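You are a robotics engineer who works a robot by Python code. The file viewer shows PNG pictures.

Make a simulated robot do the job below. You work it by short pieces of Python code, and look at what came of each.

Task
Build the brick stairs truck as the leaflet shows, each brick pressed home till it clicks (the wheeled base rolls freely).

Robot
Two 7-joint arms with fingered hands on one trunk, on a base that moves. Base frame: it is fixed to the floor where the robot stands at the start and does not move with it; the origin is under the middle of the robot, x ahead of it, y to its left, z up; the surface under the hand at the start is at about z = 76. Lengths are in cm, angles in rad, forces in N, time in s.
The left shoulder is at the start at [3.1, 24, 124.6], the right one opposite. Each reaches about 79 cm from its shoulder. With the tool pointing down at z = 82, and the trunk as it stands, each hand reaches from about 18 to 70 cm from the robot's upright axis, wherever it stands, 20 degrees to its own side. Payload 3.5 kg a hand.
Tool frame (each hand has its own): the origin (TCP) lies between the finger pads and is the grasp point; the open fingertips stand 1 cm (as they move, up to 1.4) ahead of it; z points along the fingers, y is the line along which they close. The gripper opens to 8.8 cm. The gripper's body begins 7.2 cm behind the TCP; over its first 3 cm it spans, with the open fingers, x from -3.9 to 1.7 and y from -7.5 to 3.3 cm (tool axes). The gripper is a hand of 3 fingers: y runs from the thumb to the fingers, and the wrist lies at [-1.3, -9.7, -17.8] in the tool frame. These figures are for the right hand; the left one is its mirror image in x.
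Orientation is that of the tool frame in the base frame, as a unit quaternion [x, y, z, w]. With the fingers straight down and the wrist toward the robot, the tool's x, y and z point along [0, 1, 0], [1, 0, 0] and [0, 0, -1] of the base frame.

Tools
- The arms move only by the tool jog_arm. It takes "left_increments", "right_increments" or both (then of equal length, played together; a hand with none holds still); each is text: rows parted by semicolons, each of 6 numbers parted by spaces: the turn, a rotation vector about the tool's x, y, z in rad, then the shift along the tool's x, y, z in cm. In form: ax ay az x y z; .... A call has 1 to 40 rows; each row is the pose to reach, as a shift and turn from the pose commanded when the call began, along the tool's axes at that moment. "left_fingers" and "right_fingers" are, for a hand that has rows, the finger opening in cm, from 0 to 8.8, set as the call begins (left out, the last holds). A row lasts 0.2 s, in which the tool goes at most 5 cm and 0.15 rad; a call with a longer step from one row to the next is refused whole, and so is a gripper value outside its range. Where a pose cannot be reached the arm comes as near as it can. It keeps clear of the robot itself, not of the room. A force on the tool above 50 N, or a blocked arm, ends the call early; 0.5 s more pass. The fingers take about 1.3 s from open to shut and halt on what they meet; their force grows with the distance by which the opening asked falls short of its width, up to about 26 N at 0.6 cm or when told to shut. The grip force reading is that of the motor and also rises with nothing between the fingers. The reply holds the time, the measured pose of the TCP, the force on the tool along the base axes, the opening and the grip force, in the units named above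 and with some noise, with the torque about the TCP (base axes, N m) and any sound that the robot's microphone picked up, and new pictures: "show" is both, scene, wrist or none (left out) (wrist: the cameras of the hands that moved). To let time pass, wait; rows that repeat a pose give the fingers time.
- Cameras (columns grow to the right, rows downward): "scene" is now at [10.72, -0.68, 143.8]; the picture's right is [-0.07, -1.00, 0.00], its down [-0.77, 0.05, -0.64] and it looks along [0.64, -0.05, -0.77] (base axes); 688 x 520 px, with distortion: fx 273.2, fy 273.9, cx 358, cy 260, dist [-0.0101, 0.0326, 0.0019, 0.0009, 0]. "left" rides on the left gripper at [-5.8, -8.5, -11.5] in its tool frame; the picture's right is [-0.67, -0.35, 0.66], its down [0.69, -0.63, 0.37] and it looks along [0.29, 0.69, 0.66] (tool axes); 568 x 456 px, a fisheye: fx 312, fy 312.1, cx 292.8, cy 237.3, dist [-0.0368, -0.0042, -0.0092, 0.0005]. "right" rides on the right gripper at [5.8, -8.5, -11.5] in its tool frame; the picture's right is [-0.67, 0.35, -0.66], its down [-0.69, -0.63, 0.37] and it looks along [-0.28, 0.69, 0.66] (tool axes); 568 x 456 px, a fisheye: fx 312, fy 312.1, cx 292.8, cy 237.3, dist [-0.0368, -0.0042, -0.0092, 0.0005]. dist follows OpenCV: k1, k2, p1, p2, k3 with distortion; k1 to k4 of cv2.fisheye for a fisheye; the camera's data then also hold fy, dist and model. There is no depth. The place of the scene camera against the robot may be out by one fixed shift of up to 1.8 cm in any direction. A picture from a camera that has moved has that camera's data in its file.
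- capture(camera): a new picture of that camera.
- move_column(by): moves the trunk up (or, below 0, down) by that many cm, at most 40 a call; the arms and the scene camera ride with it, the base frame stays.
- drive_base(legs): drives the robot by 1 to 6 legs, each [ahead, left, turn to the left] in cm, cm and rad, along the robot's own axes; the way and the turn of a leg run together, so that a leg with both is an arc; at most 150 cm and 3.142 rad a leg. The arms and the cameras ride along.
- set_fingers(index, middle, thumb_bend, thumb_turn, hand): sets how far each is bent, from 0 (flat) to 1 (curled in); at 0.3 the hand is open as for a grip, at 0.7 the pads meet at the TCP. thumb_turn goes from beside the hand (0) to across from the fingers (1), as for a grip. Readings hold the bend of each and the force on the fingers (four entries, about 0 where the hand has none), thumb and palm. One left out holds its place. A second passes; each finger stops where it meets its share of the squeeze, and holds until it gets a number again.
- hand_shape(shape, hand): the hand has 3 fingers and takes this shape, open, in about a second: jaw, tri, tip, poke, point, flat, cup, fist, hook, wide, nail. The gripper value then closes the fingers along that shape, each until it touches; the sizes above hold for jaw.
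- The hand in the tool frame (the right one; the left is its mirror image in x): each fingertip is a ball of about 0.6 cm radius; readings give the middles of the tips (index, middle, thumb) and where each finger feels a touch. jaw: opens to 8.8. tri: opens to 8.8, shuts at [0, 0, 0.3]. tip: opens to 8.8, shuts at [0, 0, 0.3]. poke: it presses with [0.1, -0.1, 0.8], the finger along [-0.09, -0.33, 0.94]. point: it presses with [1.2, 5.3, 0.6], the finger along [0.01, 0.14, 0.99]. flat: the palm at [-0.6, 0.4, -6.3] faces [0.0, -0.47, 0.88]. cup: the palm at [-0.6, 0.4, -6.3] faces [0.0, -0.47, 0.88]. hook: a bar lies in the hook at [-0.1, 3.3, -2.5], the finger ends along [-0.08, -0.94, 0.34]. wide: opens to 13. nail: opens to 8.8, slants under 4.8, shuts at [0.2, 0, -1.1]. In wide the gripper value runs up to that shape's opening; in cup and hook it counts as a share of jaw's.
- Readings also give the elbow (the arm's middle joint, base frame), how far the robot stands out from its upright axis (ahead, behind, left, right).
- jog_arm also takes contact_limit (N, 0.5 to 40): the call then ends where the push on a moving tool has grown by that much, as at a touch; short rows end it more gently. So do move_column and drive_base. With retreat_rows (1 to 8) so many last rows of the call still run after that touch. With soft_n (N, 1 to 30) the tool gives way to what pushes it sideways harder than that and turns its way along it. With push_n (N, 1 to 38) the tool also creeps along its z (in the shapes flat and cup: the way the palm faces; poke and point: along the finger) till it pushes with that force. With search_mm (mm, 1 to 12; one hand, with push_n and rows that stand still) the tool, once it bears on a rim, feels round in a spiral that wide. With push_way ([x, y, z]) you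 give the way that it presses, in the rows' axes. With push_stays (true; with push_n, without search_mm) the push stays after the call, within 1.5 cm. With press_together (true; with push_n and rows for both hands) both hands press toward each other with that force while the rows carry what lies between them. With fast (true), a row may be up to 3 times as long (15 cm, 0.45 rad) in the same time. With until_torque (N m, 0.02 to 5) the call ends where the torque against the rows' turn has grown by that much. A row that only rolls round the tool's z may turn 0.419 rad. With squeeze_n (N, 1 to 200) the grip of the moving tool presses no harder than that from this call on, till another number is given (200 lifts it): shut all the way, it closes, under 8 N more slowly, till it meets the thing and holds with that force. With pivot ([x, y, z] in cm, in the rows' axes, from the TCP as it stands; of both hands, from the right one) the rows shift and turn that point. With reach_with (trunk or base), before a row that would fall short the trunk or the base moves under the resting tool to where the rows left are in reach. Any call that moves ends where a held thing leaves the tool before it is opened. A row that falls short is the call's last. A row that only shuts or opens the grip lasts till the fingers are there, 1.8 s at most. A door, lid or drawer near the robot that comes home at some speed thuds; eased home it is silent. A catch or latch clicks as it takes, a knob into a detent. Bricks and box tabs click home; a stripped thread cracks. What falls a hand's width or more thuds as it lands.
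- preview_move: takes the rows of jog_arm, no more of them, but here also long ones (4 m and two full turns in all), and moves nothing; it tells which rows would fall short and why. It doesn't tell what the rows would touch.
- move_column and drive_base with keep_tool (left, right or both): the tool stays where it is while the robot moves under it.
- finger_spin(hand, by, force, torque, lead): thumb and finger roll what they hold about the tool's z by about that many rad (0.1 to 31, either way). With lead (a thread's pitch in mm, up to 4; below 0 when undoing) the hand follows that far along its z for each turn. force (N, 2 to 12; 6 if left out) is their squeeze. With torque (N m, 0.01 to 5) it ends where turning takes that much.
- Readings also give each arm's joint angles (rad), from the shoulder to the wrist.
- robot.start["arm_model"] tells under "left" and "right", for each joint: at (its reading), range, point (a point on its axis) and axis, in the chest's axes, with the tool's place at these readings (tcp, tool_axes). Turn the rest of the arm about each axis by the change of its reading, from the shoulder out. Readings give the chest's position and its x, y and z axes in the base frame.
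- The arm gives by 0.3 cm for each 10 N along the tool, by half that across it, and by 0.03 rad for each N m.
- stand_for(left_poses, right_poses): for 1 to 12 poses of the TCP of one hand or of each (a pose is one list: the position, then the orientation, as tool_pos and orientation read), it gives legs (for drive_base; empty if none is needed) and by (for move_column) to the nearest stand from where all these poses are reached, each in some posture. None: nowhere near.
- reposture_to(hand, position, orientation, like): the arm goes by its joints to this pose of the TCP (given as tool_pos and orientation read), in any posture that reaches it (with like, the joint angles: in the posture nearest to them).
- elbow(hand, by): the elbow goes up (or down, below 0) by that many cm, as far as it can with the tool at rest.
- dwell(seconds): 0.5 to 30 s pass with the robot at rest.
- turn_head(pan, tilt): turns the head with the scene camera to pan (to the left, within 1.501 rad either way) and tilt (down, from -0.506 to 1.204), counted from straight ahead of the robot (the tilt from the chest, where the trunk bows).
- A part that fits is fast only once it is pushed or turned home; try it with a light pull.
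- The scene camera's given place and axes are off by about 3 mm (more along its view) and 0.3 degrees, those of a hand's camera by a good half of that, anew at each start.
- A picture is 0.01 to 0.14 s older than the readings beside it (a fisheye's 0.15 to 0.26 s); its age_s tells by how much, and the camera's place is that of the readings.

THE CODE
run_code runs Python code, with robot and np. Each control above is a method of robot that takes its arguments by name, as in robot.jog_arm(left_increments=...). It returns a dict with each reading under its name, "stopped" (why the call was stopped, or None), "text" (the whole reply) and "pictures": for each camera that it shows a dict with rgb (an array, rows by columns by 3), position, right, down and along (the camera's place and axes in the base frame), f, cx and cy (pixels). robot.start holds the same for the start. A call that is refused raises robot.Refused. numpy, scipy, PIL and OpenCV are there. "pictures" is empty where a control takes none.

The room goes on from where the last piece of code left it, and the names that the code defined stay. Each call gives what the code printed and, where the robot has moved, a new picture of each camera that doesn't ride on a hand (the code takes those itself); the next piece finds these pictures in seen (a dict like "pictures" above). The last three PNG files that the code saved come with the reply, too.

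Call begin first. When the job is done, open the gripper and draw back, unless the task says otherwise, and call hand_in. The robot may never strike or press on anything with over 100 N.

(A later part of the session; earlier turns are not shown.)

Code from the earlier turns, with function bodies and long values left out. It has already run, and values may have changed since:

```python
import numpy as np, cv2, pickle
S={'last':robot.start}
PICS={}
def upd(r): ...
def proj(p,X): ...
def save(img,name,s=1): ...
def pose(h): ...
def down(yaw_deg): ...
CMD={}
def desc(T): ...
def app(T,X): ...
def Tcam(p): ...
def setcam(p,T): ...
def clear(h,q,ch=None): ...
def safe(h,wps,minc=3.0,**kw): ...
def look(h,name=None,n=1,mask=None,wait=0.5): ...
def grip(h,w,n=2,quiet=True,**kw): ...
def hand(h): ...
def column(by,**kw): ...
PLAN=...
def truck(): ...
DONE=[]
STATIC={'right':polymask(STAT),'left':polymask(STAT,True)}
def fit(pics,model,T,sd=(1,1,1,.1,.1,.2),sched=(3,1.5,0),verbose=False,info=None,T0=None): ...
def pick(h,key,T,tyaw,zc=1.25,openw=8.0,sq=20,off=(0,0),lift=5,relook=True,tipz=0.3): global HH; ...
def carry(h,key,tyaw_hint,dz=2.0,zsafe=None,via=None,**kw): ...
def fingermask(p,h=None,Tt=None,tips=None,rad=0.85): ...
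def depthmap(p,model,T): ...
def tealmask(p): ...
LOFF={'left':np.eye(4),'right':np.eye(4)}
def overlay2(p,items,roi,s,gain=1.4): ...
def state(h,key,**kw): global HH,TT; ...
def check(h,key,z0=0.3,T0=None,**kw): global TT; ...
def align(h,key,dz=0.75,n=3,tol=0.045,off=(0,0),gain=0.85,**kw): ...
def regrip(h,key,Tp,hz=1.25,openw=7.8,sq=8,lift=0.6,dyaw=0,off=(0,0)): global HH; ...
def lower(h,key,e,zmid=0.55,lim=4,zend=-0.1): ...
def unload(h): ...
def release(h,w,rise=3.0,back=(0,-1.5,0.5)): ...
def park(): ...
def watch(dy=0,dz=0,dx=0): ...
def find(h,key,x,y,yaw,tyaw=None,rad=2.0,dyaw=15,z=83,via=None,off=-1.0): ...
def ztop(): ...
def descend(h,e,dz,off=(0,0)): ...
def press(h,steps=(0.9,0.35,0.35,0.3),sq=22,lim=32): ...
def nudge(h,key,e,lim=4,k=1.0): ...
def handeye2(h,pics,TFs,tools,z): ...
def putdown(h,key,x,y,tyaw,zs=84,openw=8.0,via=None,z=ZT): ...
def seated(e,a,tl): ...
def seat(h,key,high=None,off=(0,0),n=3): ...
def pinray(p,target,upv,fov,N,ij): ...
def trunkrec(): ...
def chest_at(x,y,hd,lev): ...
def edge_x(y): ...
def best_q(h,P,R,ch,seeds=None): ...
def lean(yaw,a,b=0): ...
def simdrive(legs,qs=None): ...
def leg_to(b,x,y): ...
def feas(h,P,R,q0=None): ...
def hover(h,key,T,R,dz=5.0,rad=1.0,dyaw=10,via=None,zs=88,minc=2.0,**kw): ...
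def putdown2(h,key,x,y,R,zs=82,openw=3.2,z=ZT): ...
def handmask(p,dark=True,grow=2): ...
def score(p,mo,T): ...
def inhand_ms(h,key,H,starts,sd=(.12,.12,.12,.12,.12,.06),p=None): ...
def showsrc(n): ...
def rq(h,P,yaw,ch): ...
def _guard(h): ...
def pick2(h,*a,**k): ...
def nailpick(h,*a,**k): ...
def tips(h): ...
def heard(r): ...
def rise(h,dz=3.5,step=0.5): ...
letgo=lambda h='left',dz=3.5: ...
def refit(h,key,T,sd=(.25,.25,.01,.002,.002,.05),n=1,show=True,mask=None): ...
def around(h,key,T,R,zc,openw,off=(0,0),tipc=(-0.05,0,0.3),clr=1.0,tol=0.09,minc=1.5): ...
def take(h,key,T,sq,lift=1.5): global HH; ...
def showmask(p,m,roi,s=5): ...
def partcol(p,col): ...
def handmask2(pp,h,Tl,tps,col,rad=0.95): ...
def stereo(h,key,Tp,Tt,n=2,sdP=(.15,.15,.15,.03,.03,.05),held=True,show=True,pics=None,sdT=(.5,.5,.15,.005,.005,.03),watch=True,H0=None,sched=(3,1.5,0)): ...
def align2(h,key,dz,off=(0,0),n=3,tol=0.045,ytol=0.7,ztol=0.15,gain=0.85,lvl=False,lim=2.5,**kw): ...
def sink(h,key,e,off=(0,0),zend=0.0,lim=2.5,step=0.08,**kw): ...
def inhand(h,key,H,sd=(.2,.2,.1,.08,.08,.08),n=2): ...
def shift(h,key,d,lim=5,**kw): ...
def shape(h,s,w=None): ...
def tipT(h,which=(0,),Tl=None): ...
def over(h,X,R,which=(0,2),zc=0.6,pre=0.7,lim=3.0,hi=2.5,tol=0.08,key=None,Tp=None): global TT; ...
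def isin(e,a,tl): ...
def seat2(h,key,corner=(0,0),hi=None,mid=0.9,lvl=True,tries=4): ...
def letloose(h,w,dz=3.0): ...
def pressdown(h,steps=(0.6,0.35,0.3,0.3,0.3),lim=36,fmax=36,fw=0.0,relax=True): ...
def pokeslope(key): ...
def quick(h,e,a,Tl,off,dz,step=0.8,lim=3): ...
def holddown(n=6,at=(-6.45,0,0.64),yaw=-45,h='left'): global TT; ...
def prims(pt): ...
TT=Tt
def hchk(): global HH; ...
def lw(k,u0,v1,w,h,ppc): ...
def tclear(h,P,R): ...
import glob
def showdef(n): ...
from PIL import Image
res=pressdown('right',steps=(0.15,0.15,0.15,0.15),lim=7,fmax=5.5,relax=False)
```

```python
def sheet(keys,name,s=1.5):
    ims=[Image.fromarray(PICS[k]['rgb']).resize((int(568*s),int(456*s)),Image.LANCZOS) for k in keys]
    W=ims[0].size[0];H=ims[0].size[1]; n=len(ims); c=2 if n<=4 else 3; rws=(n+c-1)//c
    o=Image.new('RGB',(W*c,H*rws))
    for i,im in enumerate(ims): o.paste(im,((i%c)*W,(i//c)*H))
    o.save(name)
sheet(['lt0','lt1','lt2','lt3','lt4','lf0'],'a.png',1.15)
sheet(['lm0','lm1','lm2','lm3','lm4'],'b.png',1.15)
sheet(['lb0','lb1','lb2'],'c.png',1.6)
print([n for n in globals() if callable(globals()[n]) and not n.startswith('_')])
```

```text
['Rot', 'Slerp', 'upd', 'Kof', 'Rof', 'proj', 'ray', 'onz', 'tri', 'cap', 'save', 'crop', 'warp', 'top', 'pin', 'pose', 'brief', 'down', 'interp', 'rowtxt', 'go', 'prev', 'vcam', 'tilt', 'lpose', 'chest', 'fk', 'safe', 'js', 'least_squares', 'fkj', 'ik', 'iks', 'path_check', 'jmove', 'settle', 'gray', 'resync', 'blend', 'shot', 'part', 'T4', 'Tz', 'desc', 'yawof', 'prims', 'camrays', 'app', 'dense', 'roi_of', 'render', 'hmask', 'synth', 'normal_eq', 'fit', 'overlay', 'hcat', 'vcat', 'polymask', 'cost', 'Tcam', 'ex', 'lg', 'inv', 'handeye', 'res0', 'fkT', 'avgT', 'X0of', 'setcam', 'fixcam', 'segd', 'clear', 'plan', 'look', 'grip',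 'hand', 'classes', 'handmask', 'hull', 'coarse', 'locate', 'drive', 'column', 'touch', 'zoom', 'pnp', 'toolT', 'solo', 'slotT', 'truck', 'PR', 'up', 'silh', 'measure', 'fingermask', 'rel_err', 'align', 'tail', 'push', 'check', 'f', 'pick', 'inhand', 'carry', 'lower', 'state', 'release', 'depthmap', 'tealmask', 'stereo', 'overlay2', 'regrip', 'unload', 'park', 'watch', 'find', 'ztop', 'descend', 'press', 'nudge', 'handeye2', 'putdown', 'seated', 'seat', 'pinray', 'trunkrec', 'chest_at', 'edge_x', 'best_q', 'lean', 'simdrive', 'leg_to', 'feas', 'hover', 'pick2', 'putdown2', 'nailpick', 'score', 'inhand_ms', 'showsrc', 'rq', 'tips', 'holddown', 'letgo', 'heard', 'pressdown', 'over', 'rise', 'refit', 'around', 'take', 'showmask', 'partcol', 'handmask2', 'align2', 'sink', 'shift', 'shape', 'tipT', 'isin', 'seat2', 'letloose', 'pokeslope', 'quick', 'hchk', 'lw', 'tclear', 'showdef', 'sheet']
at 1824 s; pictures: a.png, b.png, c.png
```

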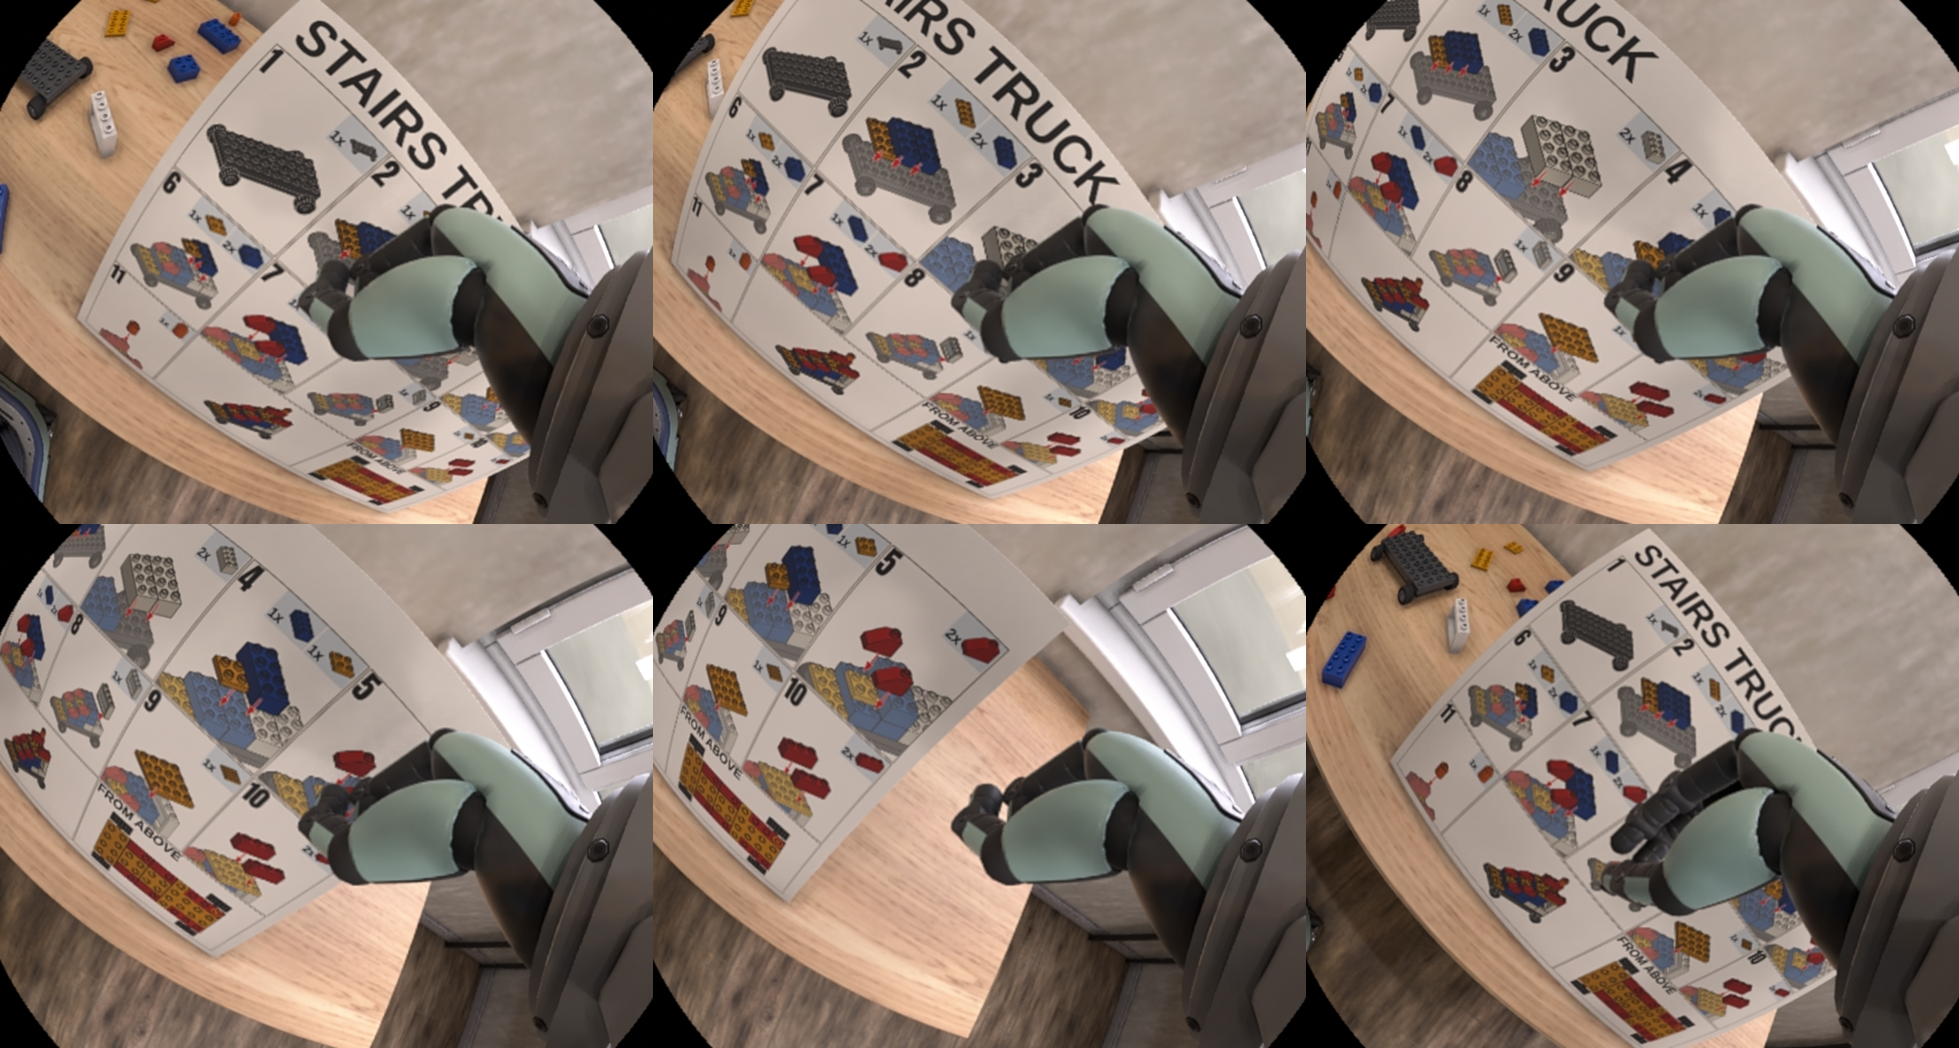

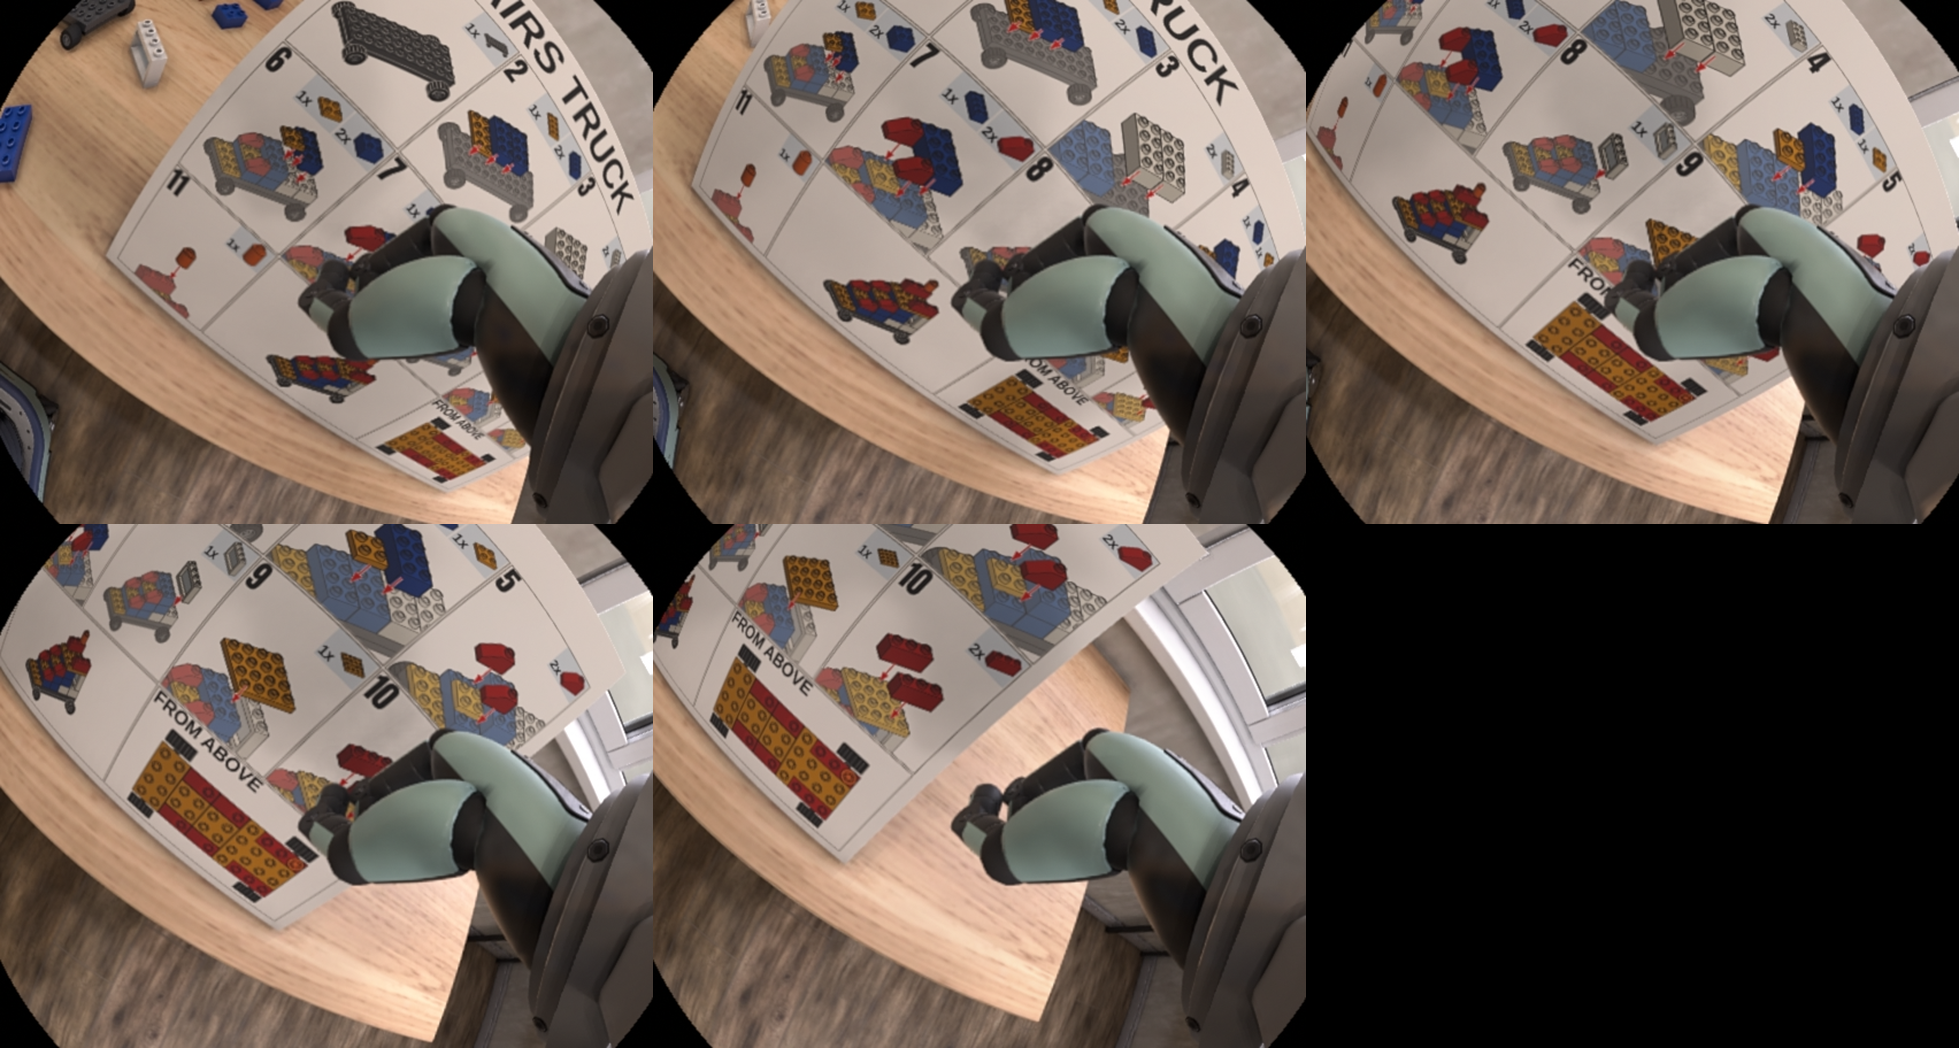

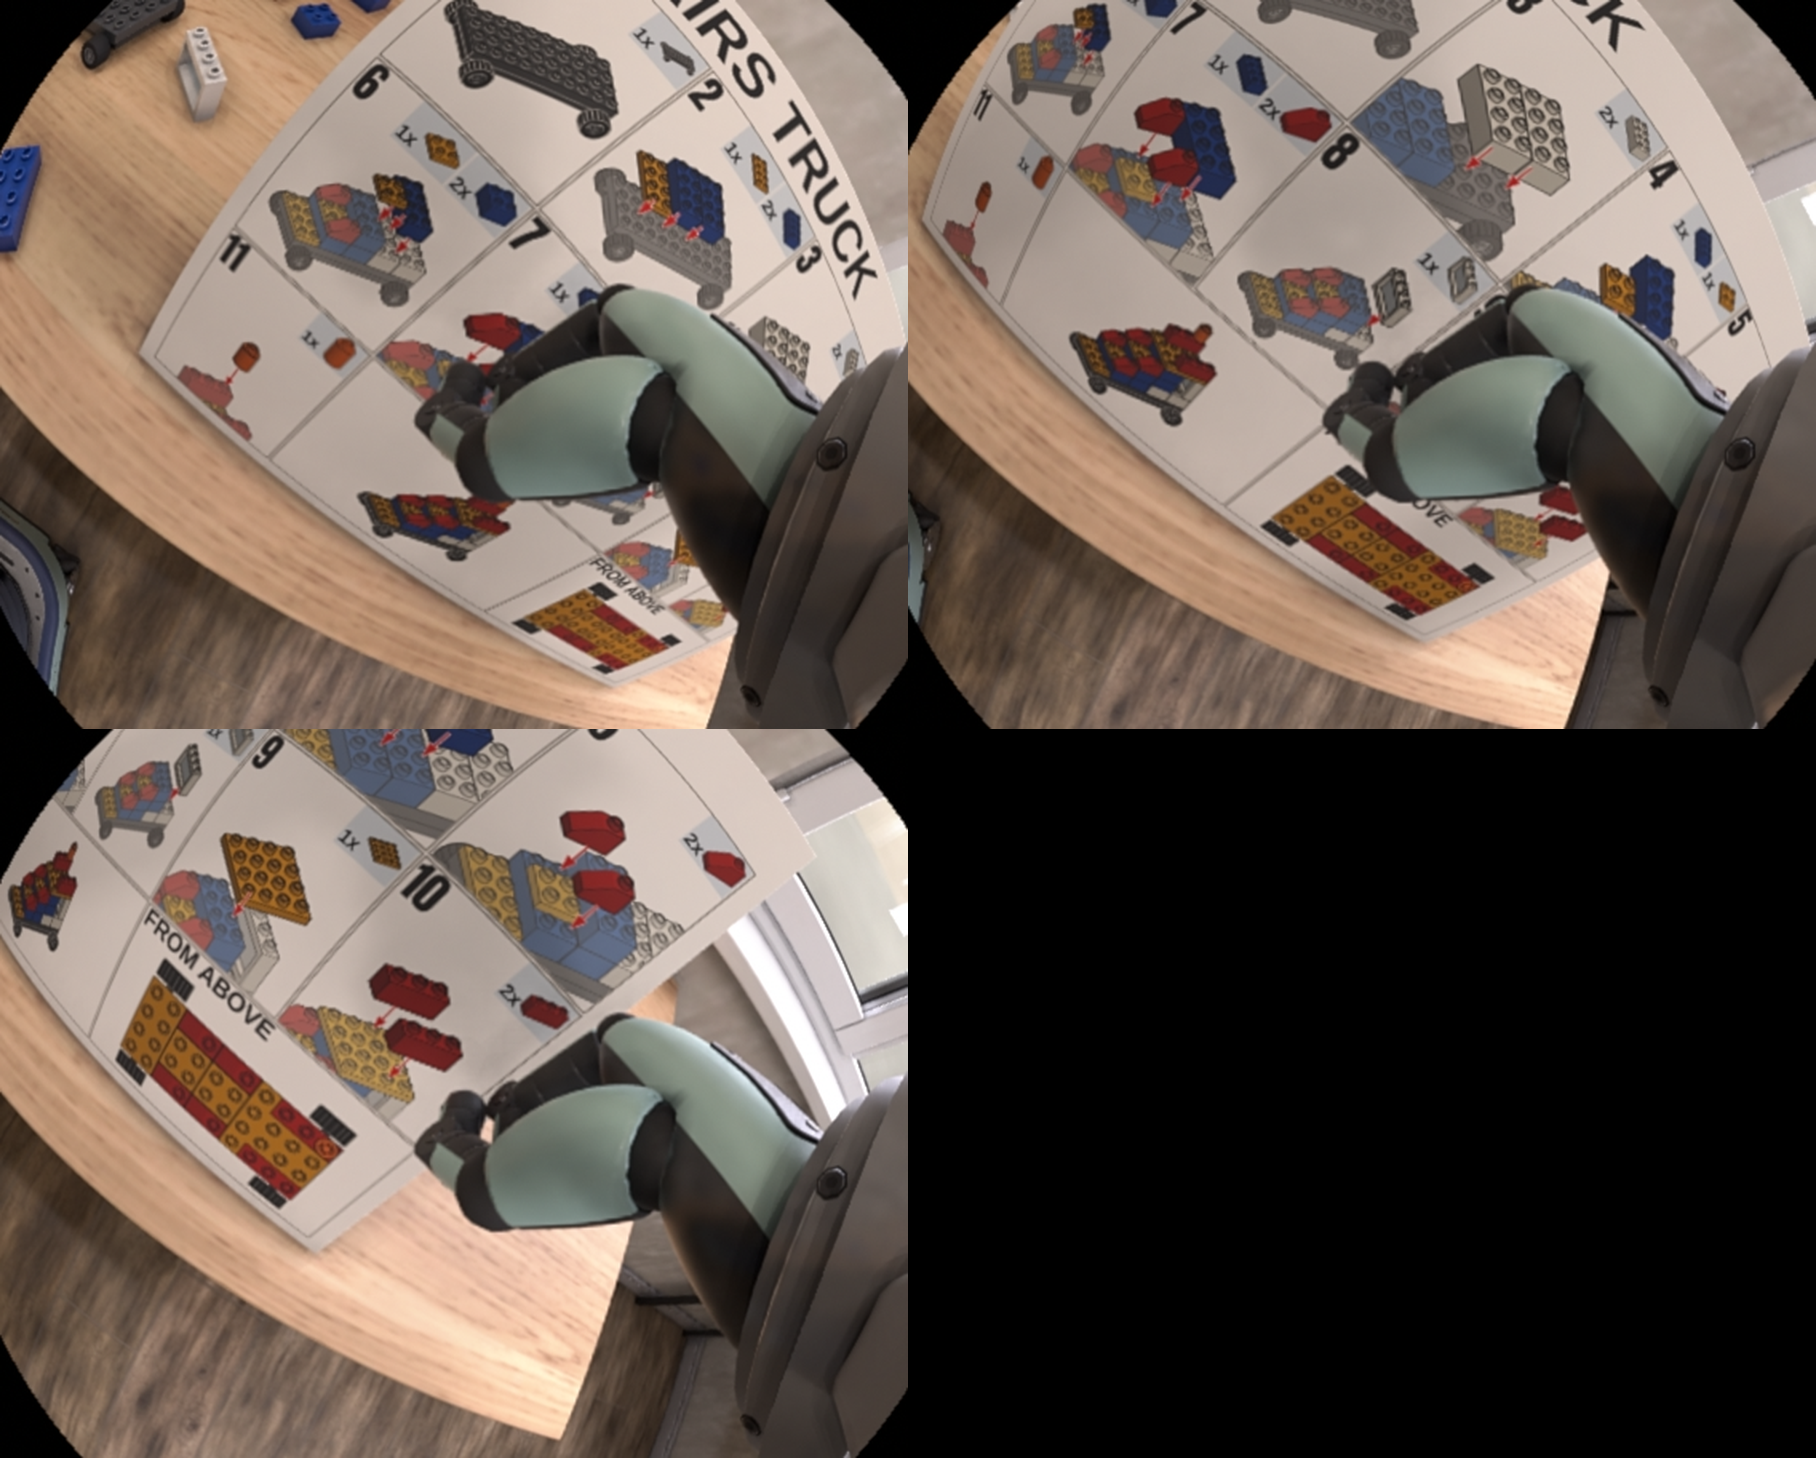

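```python
R=down(0)
P=CMD['right'][0]
print(feas('right',np.array([53,-10,96.]),R)); 
safe('right',[([P[0],P[1],97],R),([53,-10,97],R)],step=2.5,hold=1)
print(feas('right',np.array([53,-10,83.]),R),tclear('right',[53,-10,83.],R))
safe('right',[([53,-10,83],R)],step=2,hold=3,contact_limit=5)
p=look('right',None,3)
m=tealmask(p)&STATIC['right']&fingermask(p)
Tf=fit(dict(p,mask=m),truck(),TT,sd=(.5,.5,.15,.005,.005,.03),sched=(3,1.5,0)); print(desc(Tf))
X=np.vstack([app(Tf,pr[3]) for pt in truck() for pr in prims(pt)[:1]]); uv=proj(p,X); lo=np.maximum(uv.min(0)-20,0).astype(int); hi=np.minimum(uv.max(0)+20,[568,456]).astype(int)
im=Image.fromarray(p['rgb']).crop((*lo,*hi)); im.resize((im.size[0]*5,im.size[1]*5),Image.LANCZOS).save('a.png')
save(overlay2(dict(p,mask=None),[(truck(),Tf)],(*lo,*hi),5),'b')
```

```text
clear [14.5 13.8 37.1] e 0.0 marg 0.06(j4) elb 2.46 | every row is in reach right fingertips at the last pose, as now bent (
right at [ 53.21 -10.17  97.04] err [ 0.21 -0.17  0.04] ang 0.006 F [-0.6, -0.2, 0.0] w 3.02 g 0.0 stop: None
clear [11.3 13.7 37.1] e 0.0 marg 0.35(j4) elb 2.16 | every row is in reach right fingertips at the last pose, as now bent ( [30.3, 16.6, 6.0, 11.9]
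right at [ 53.01 -10.01  82.84] err [ 0.01 -0.01 -0.16] ang 0.006 F [-1.1, 0.4, 0.2] w 3.02 g 0.0 stop: None
xyz [64.409 -1.311 79.227] yaw -92.22 up(-0.0,0.1)deg
at 1832 s; pictures: scene, a.png, b.png
```

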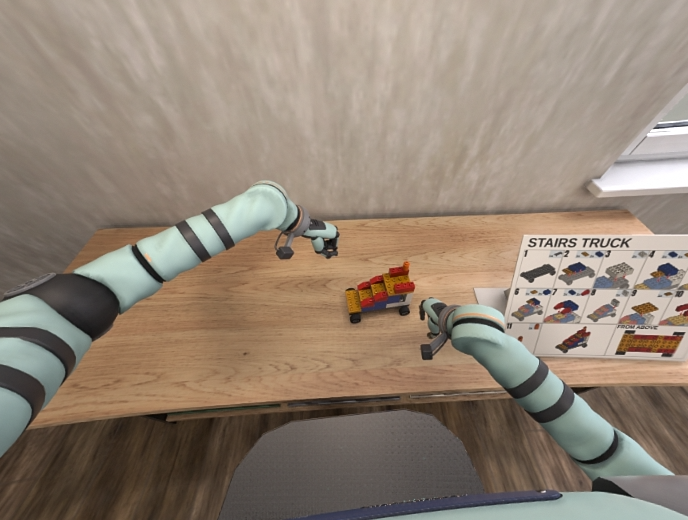

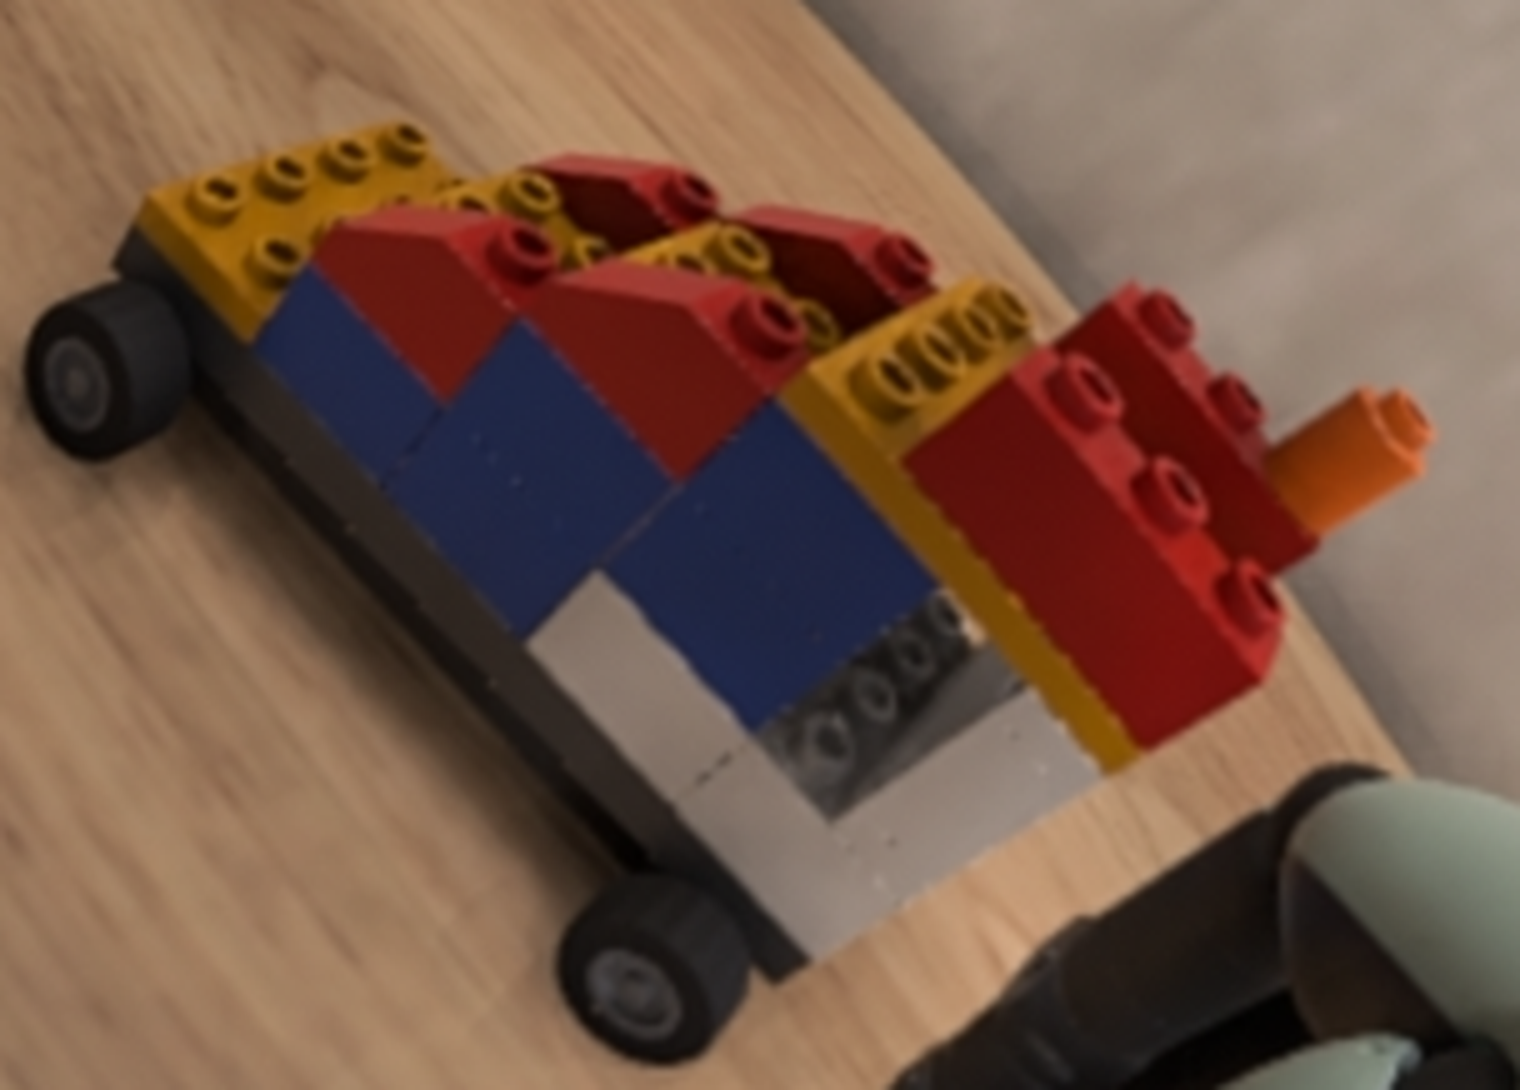

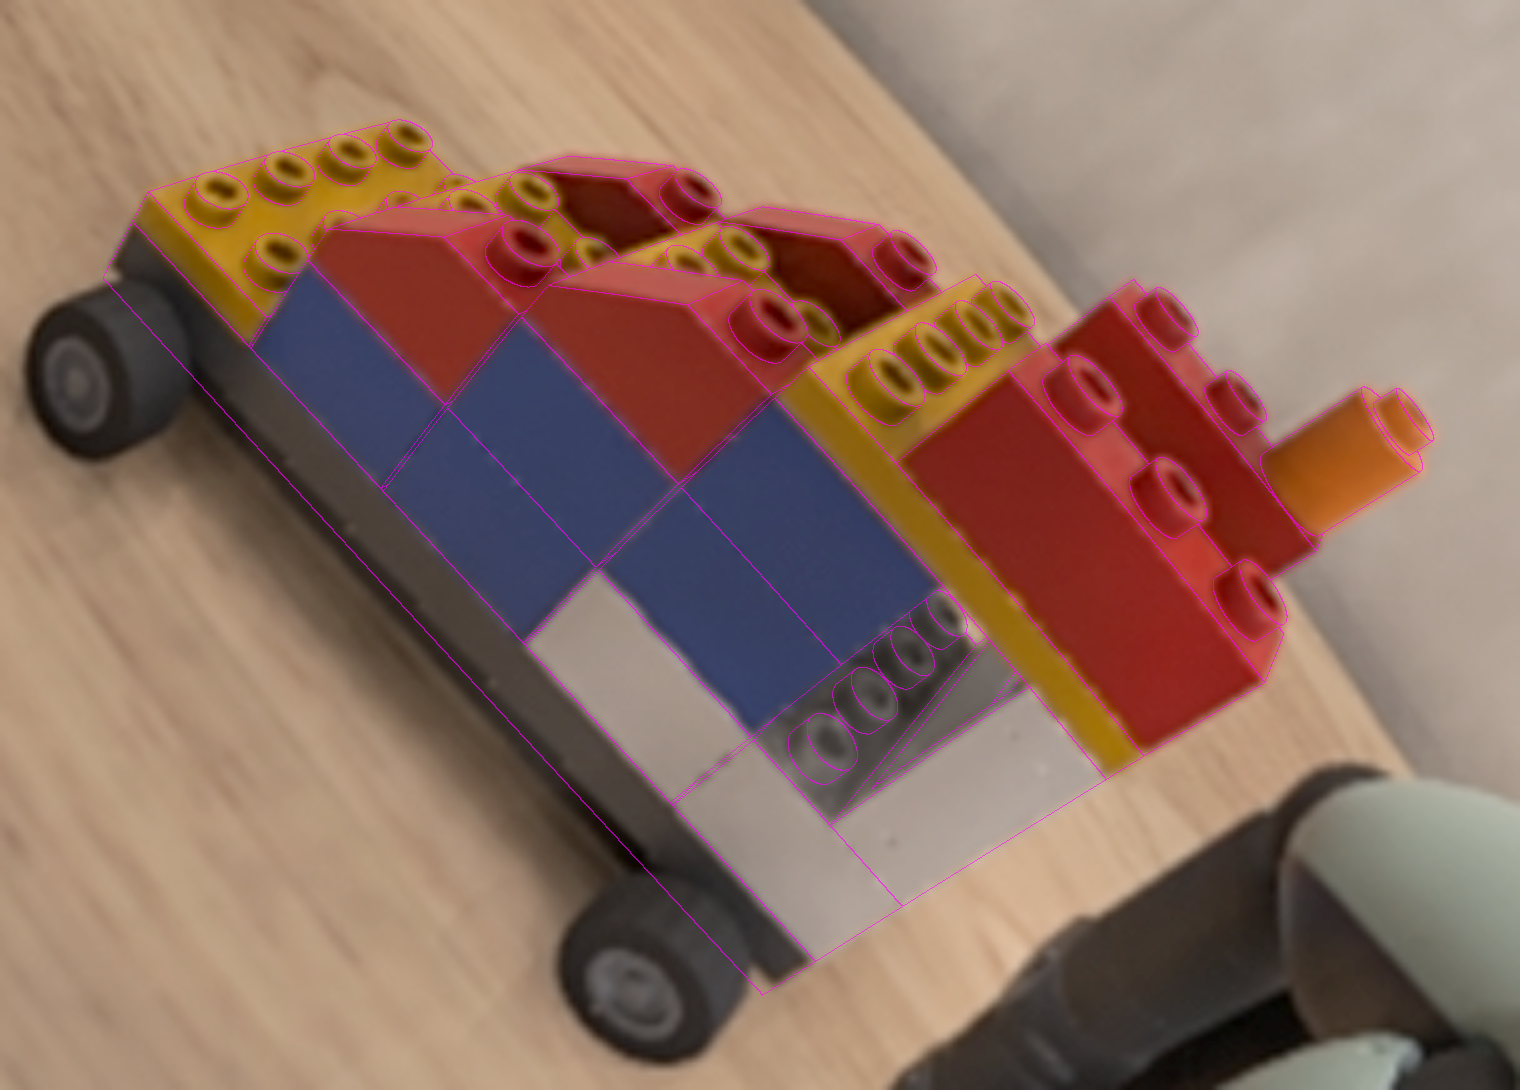

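```python
safe('right',[([53,-10,92],R)],step=2,hold=1,quiet=True)
Pw=CMD['left'][0].copy(); Rw=CMD['left'][1]
print(Pw, feas('left',np.array([76,14,86.]),Rw))
safe('left',[([76,14,92.],Rw),([76,14,86.],Rw)],step=2,hold=3,contact_limit=5)
q=look('left',None,3); q=setcam(q,LOFF['left']@Tcam(q))
m=tealmask(q)&STATIC['left']&fingermask(q)
Tq=fit(dict(q,mask=m),truck(),Tf,sd=(.5,.5,.3,.008,.008,.03),sched=(3,3,1.5,0)); print(desc(Tq))
X=np.vstack([app(Tq,pr[3]) for pt in truck() for pr in prims(pt)[:1]]); uv=proj(q,X); lo=np.maximum(uv.min(0)-25,0).astype(int); hi=np.minimum(uv.max(0)+25,[568,456]).astype(int)
im=Image.fromarray(q['rgb']).crop((*lo,*hi)); im.resize((im.size[0]*5,im.size[1]*5),Image.LANCZOS).save('a.png')
save(overlay2(dict(q,mask=None),[(truck(),Tq)],(*lo,*hi),5),'b')
```

```text
[71.001 10.013 92.001] clear [39.6 22.3 19.3] e 0.0 marg 0.88(j2) elb 1.06 | every row is in reach left fingertips at the last pose, as now bent (b
left at [76.06 13.95 86.12] err [ 0.06 -0.05  0.12] ang 0.003 F [-0.4, 0.3, 0.2] w 8.07 g 0.0 stop: None
xyz [64.367 -1.316 79.172] yaw -92.12 up(-0.4,0.4)deg
at 1840 s; pictures: scene, a.png, b.png
```

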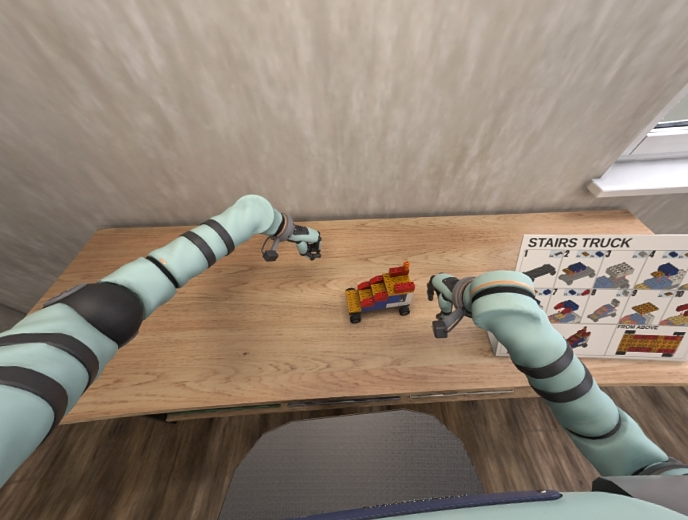

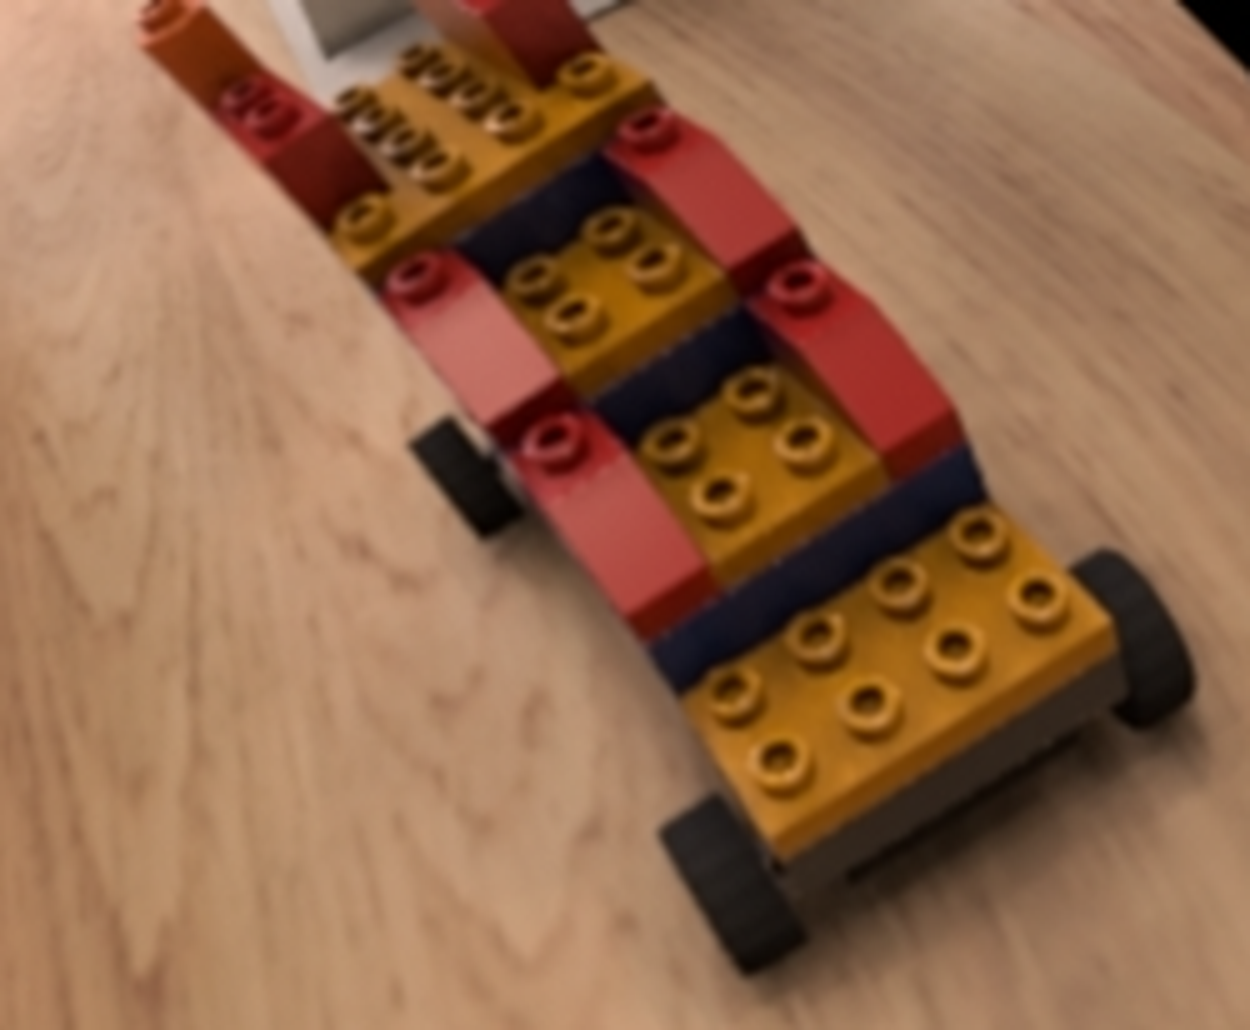

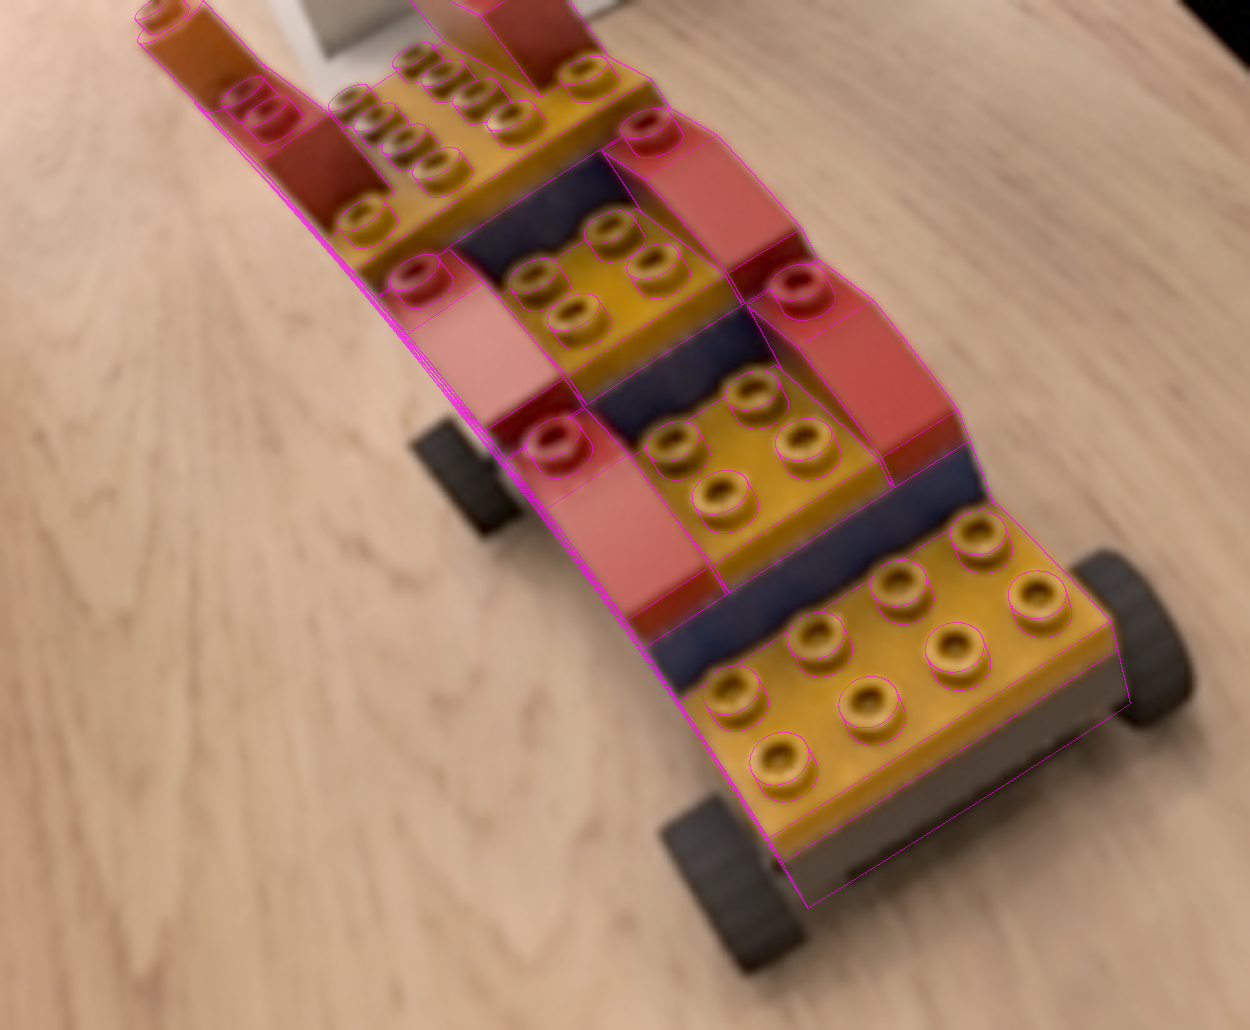

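```python
safe('left',[([76,16,93.],Rw)],step=2.5,quiet=True)
park()
print(S['last']['trunk travel left (down, up)'])
up_=min(12,S['last']['trunk travel left (down, up)'][1]-0.5)
if up_>1: column(up_)
print(pose('right')[0],pose('left')[0])
shape('right','jaw',8.8); shape('left','jaw',8.8)
hand('right'); hand('left')
print(clear('right',S['last']['right_joint angles']).round(1), S['last']['robot x, y, heading'], S['last']['stands out'])
```

```text
[-31.2, 14.2]
column None [16.99, 13.5, 135.84] [-43.2, 2.2]
[ 52.87  -9.93 103.9 ] [ 69.93  39.97 103.7 ]
right jaw w 8.19 g 0.1 tips [[0.53, 4.68, 0.29], [-0.86, 4.94, 0.28], [-0.04, -5.08, 0.1]] bend [0.32, 0.3, 0.34, 0.98] ff [0.0, 0.0, 0.1, 0.0, 0.0, 0.0] F [-0.2, -0.2, -0.1]
left jaw w 8.04 g 0.1 tips [[-0.46, 4.79, 0.34], [1.01, 5.07, 0.39], [-0.02, -4.99, 0.02]] bend [0.31, 0.3, 0.36, 0.97] ff [0.1, 0.0, 0.0, 0.1, 0.1, 0.0] F [0.1, -0.4, 1.5]
[16.7 25.2 37.3] [19.77, 13.24, -0.112] [52.0, 24.6, 56.5, 40.8]
at 1849 s; pictures: scene
```

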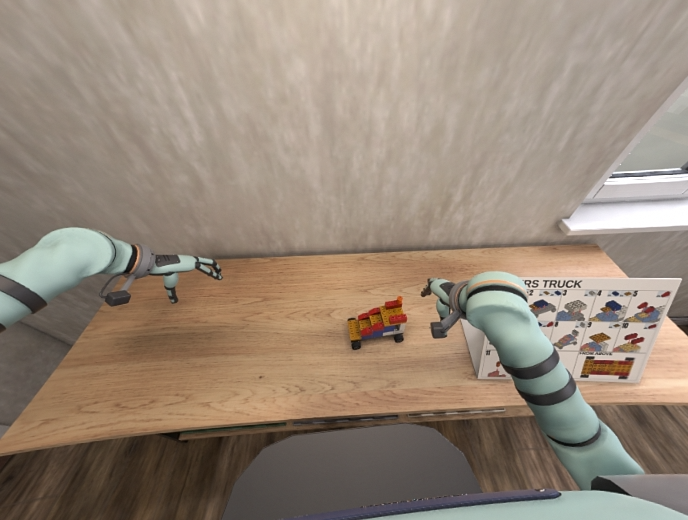

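```python
r=upd(robot.drive_base(legs=[[-15,0,0]])); print(r['stopped'],r['robot x, y, heading'],heard(r))
r=upd(robot.dwell(seconds=3)); print(heard(r), r['right_tool_pos'], r['left_tool_pos'], r['stops so far'])
r=robot.capture(camera='scene'); im=Image.fromarray(r['pictures']['scene']['rgb'])
im.crop((200,190,640,400)).resize((1760,840),Image.LANCZOS).save('a.png')
```

```text
None [4.54, 14.49, -0.109] None
None [38.07, -8.23, 104.08] [54.87, 41.89, 104.08] 1
at 1857 s; pictures: scene, a.png
```

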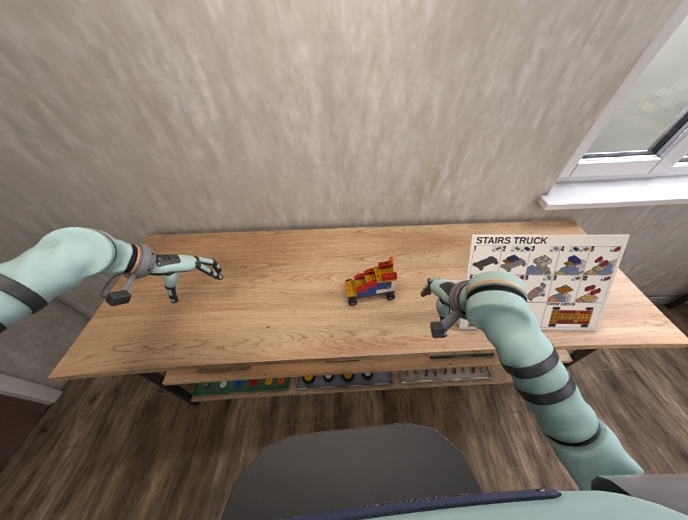

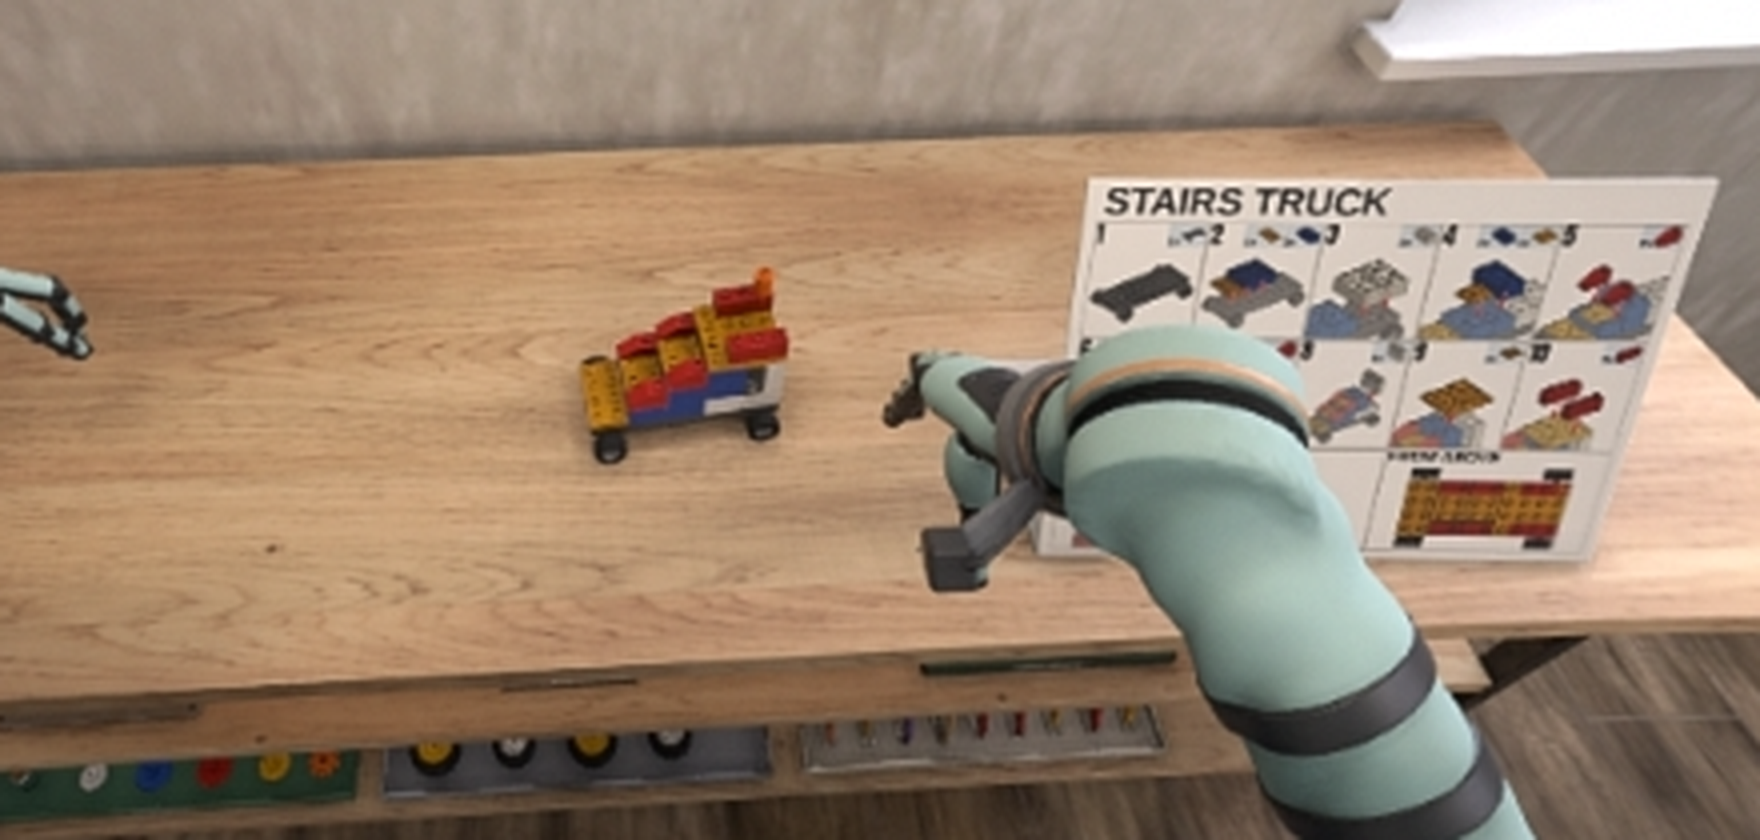

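Request:
hand_in()

```text
Handed in.
```

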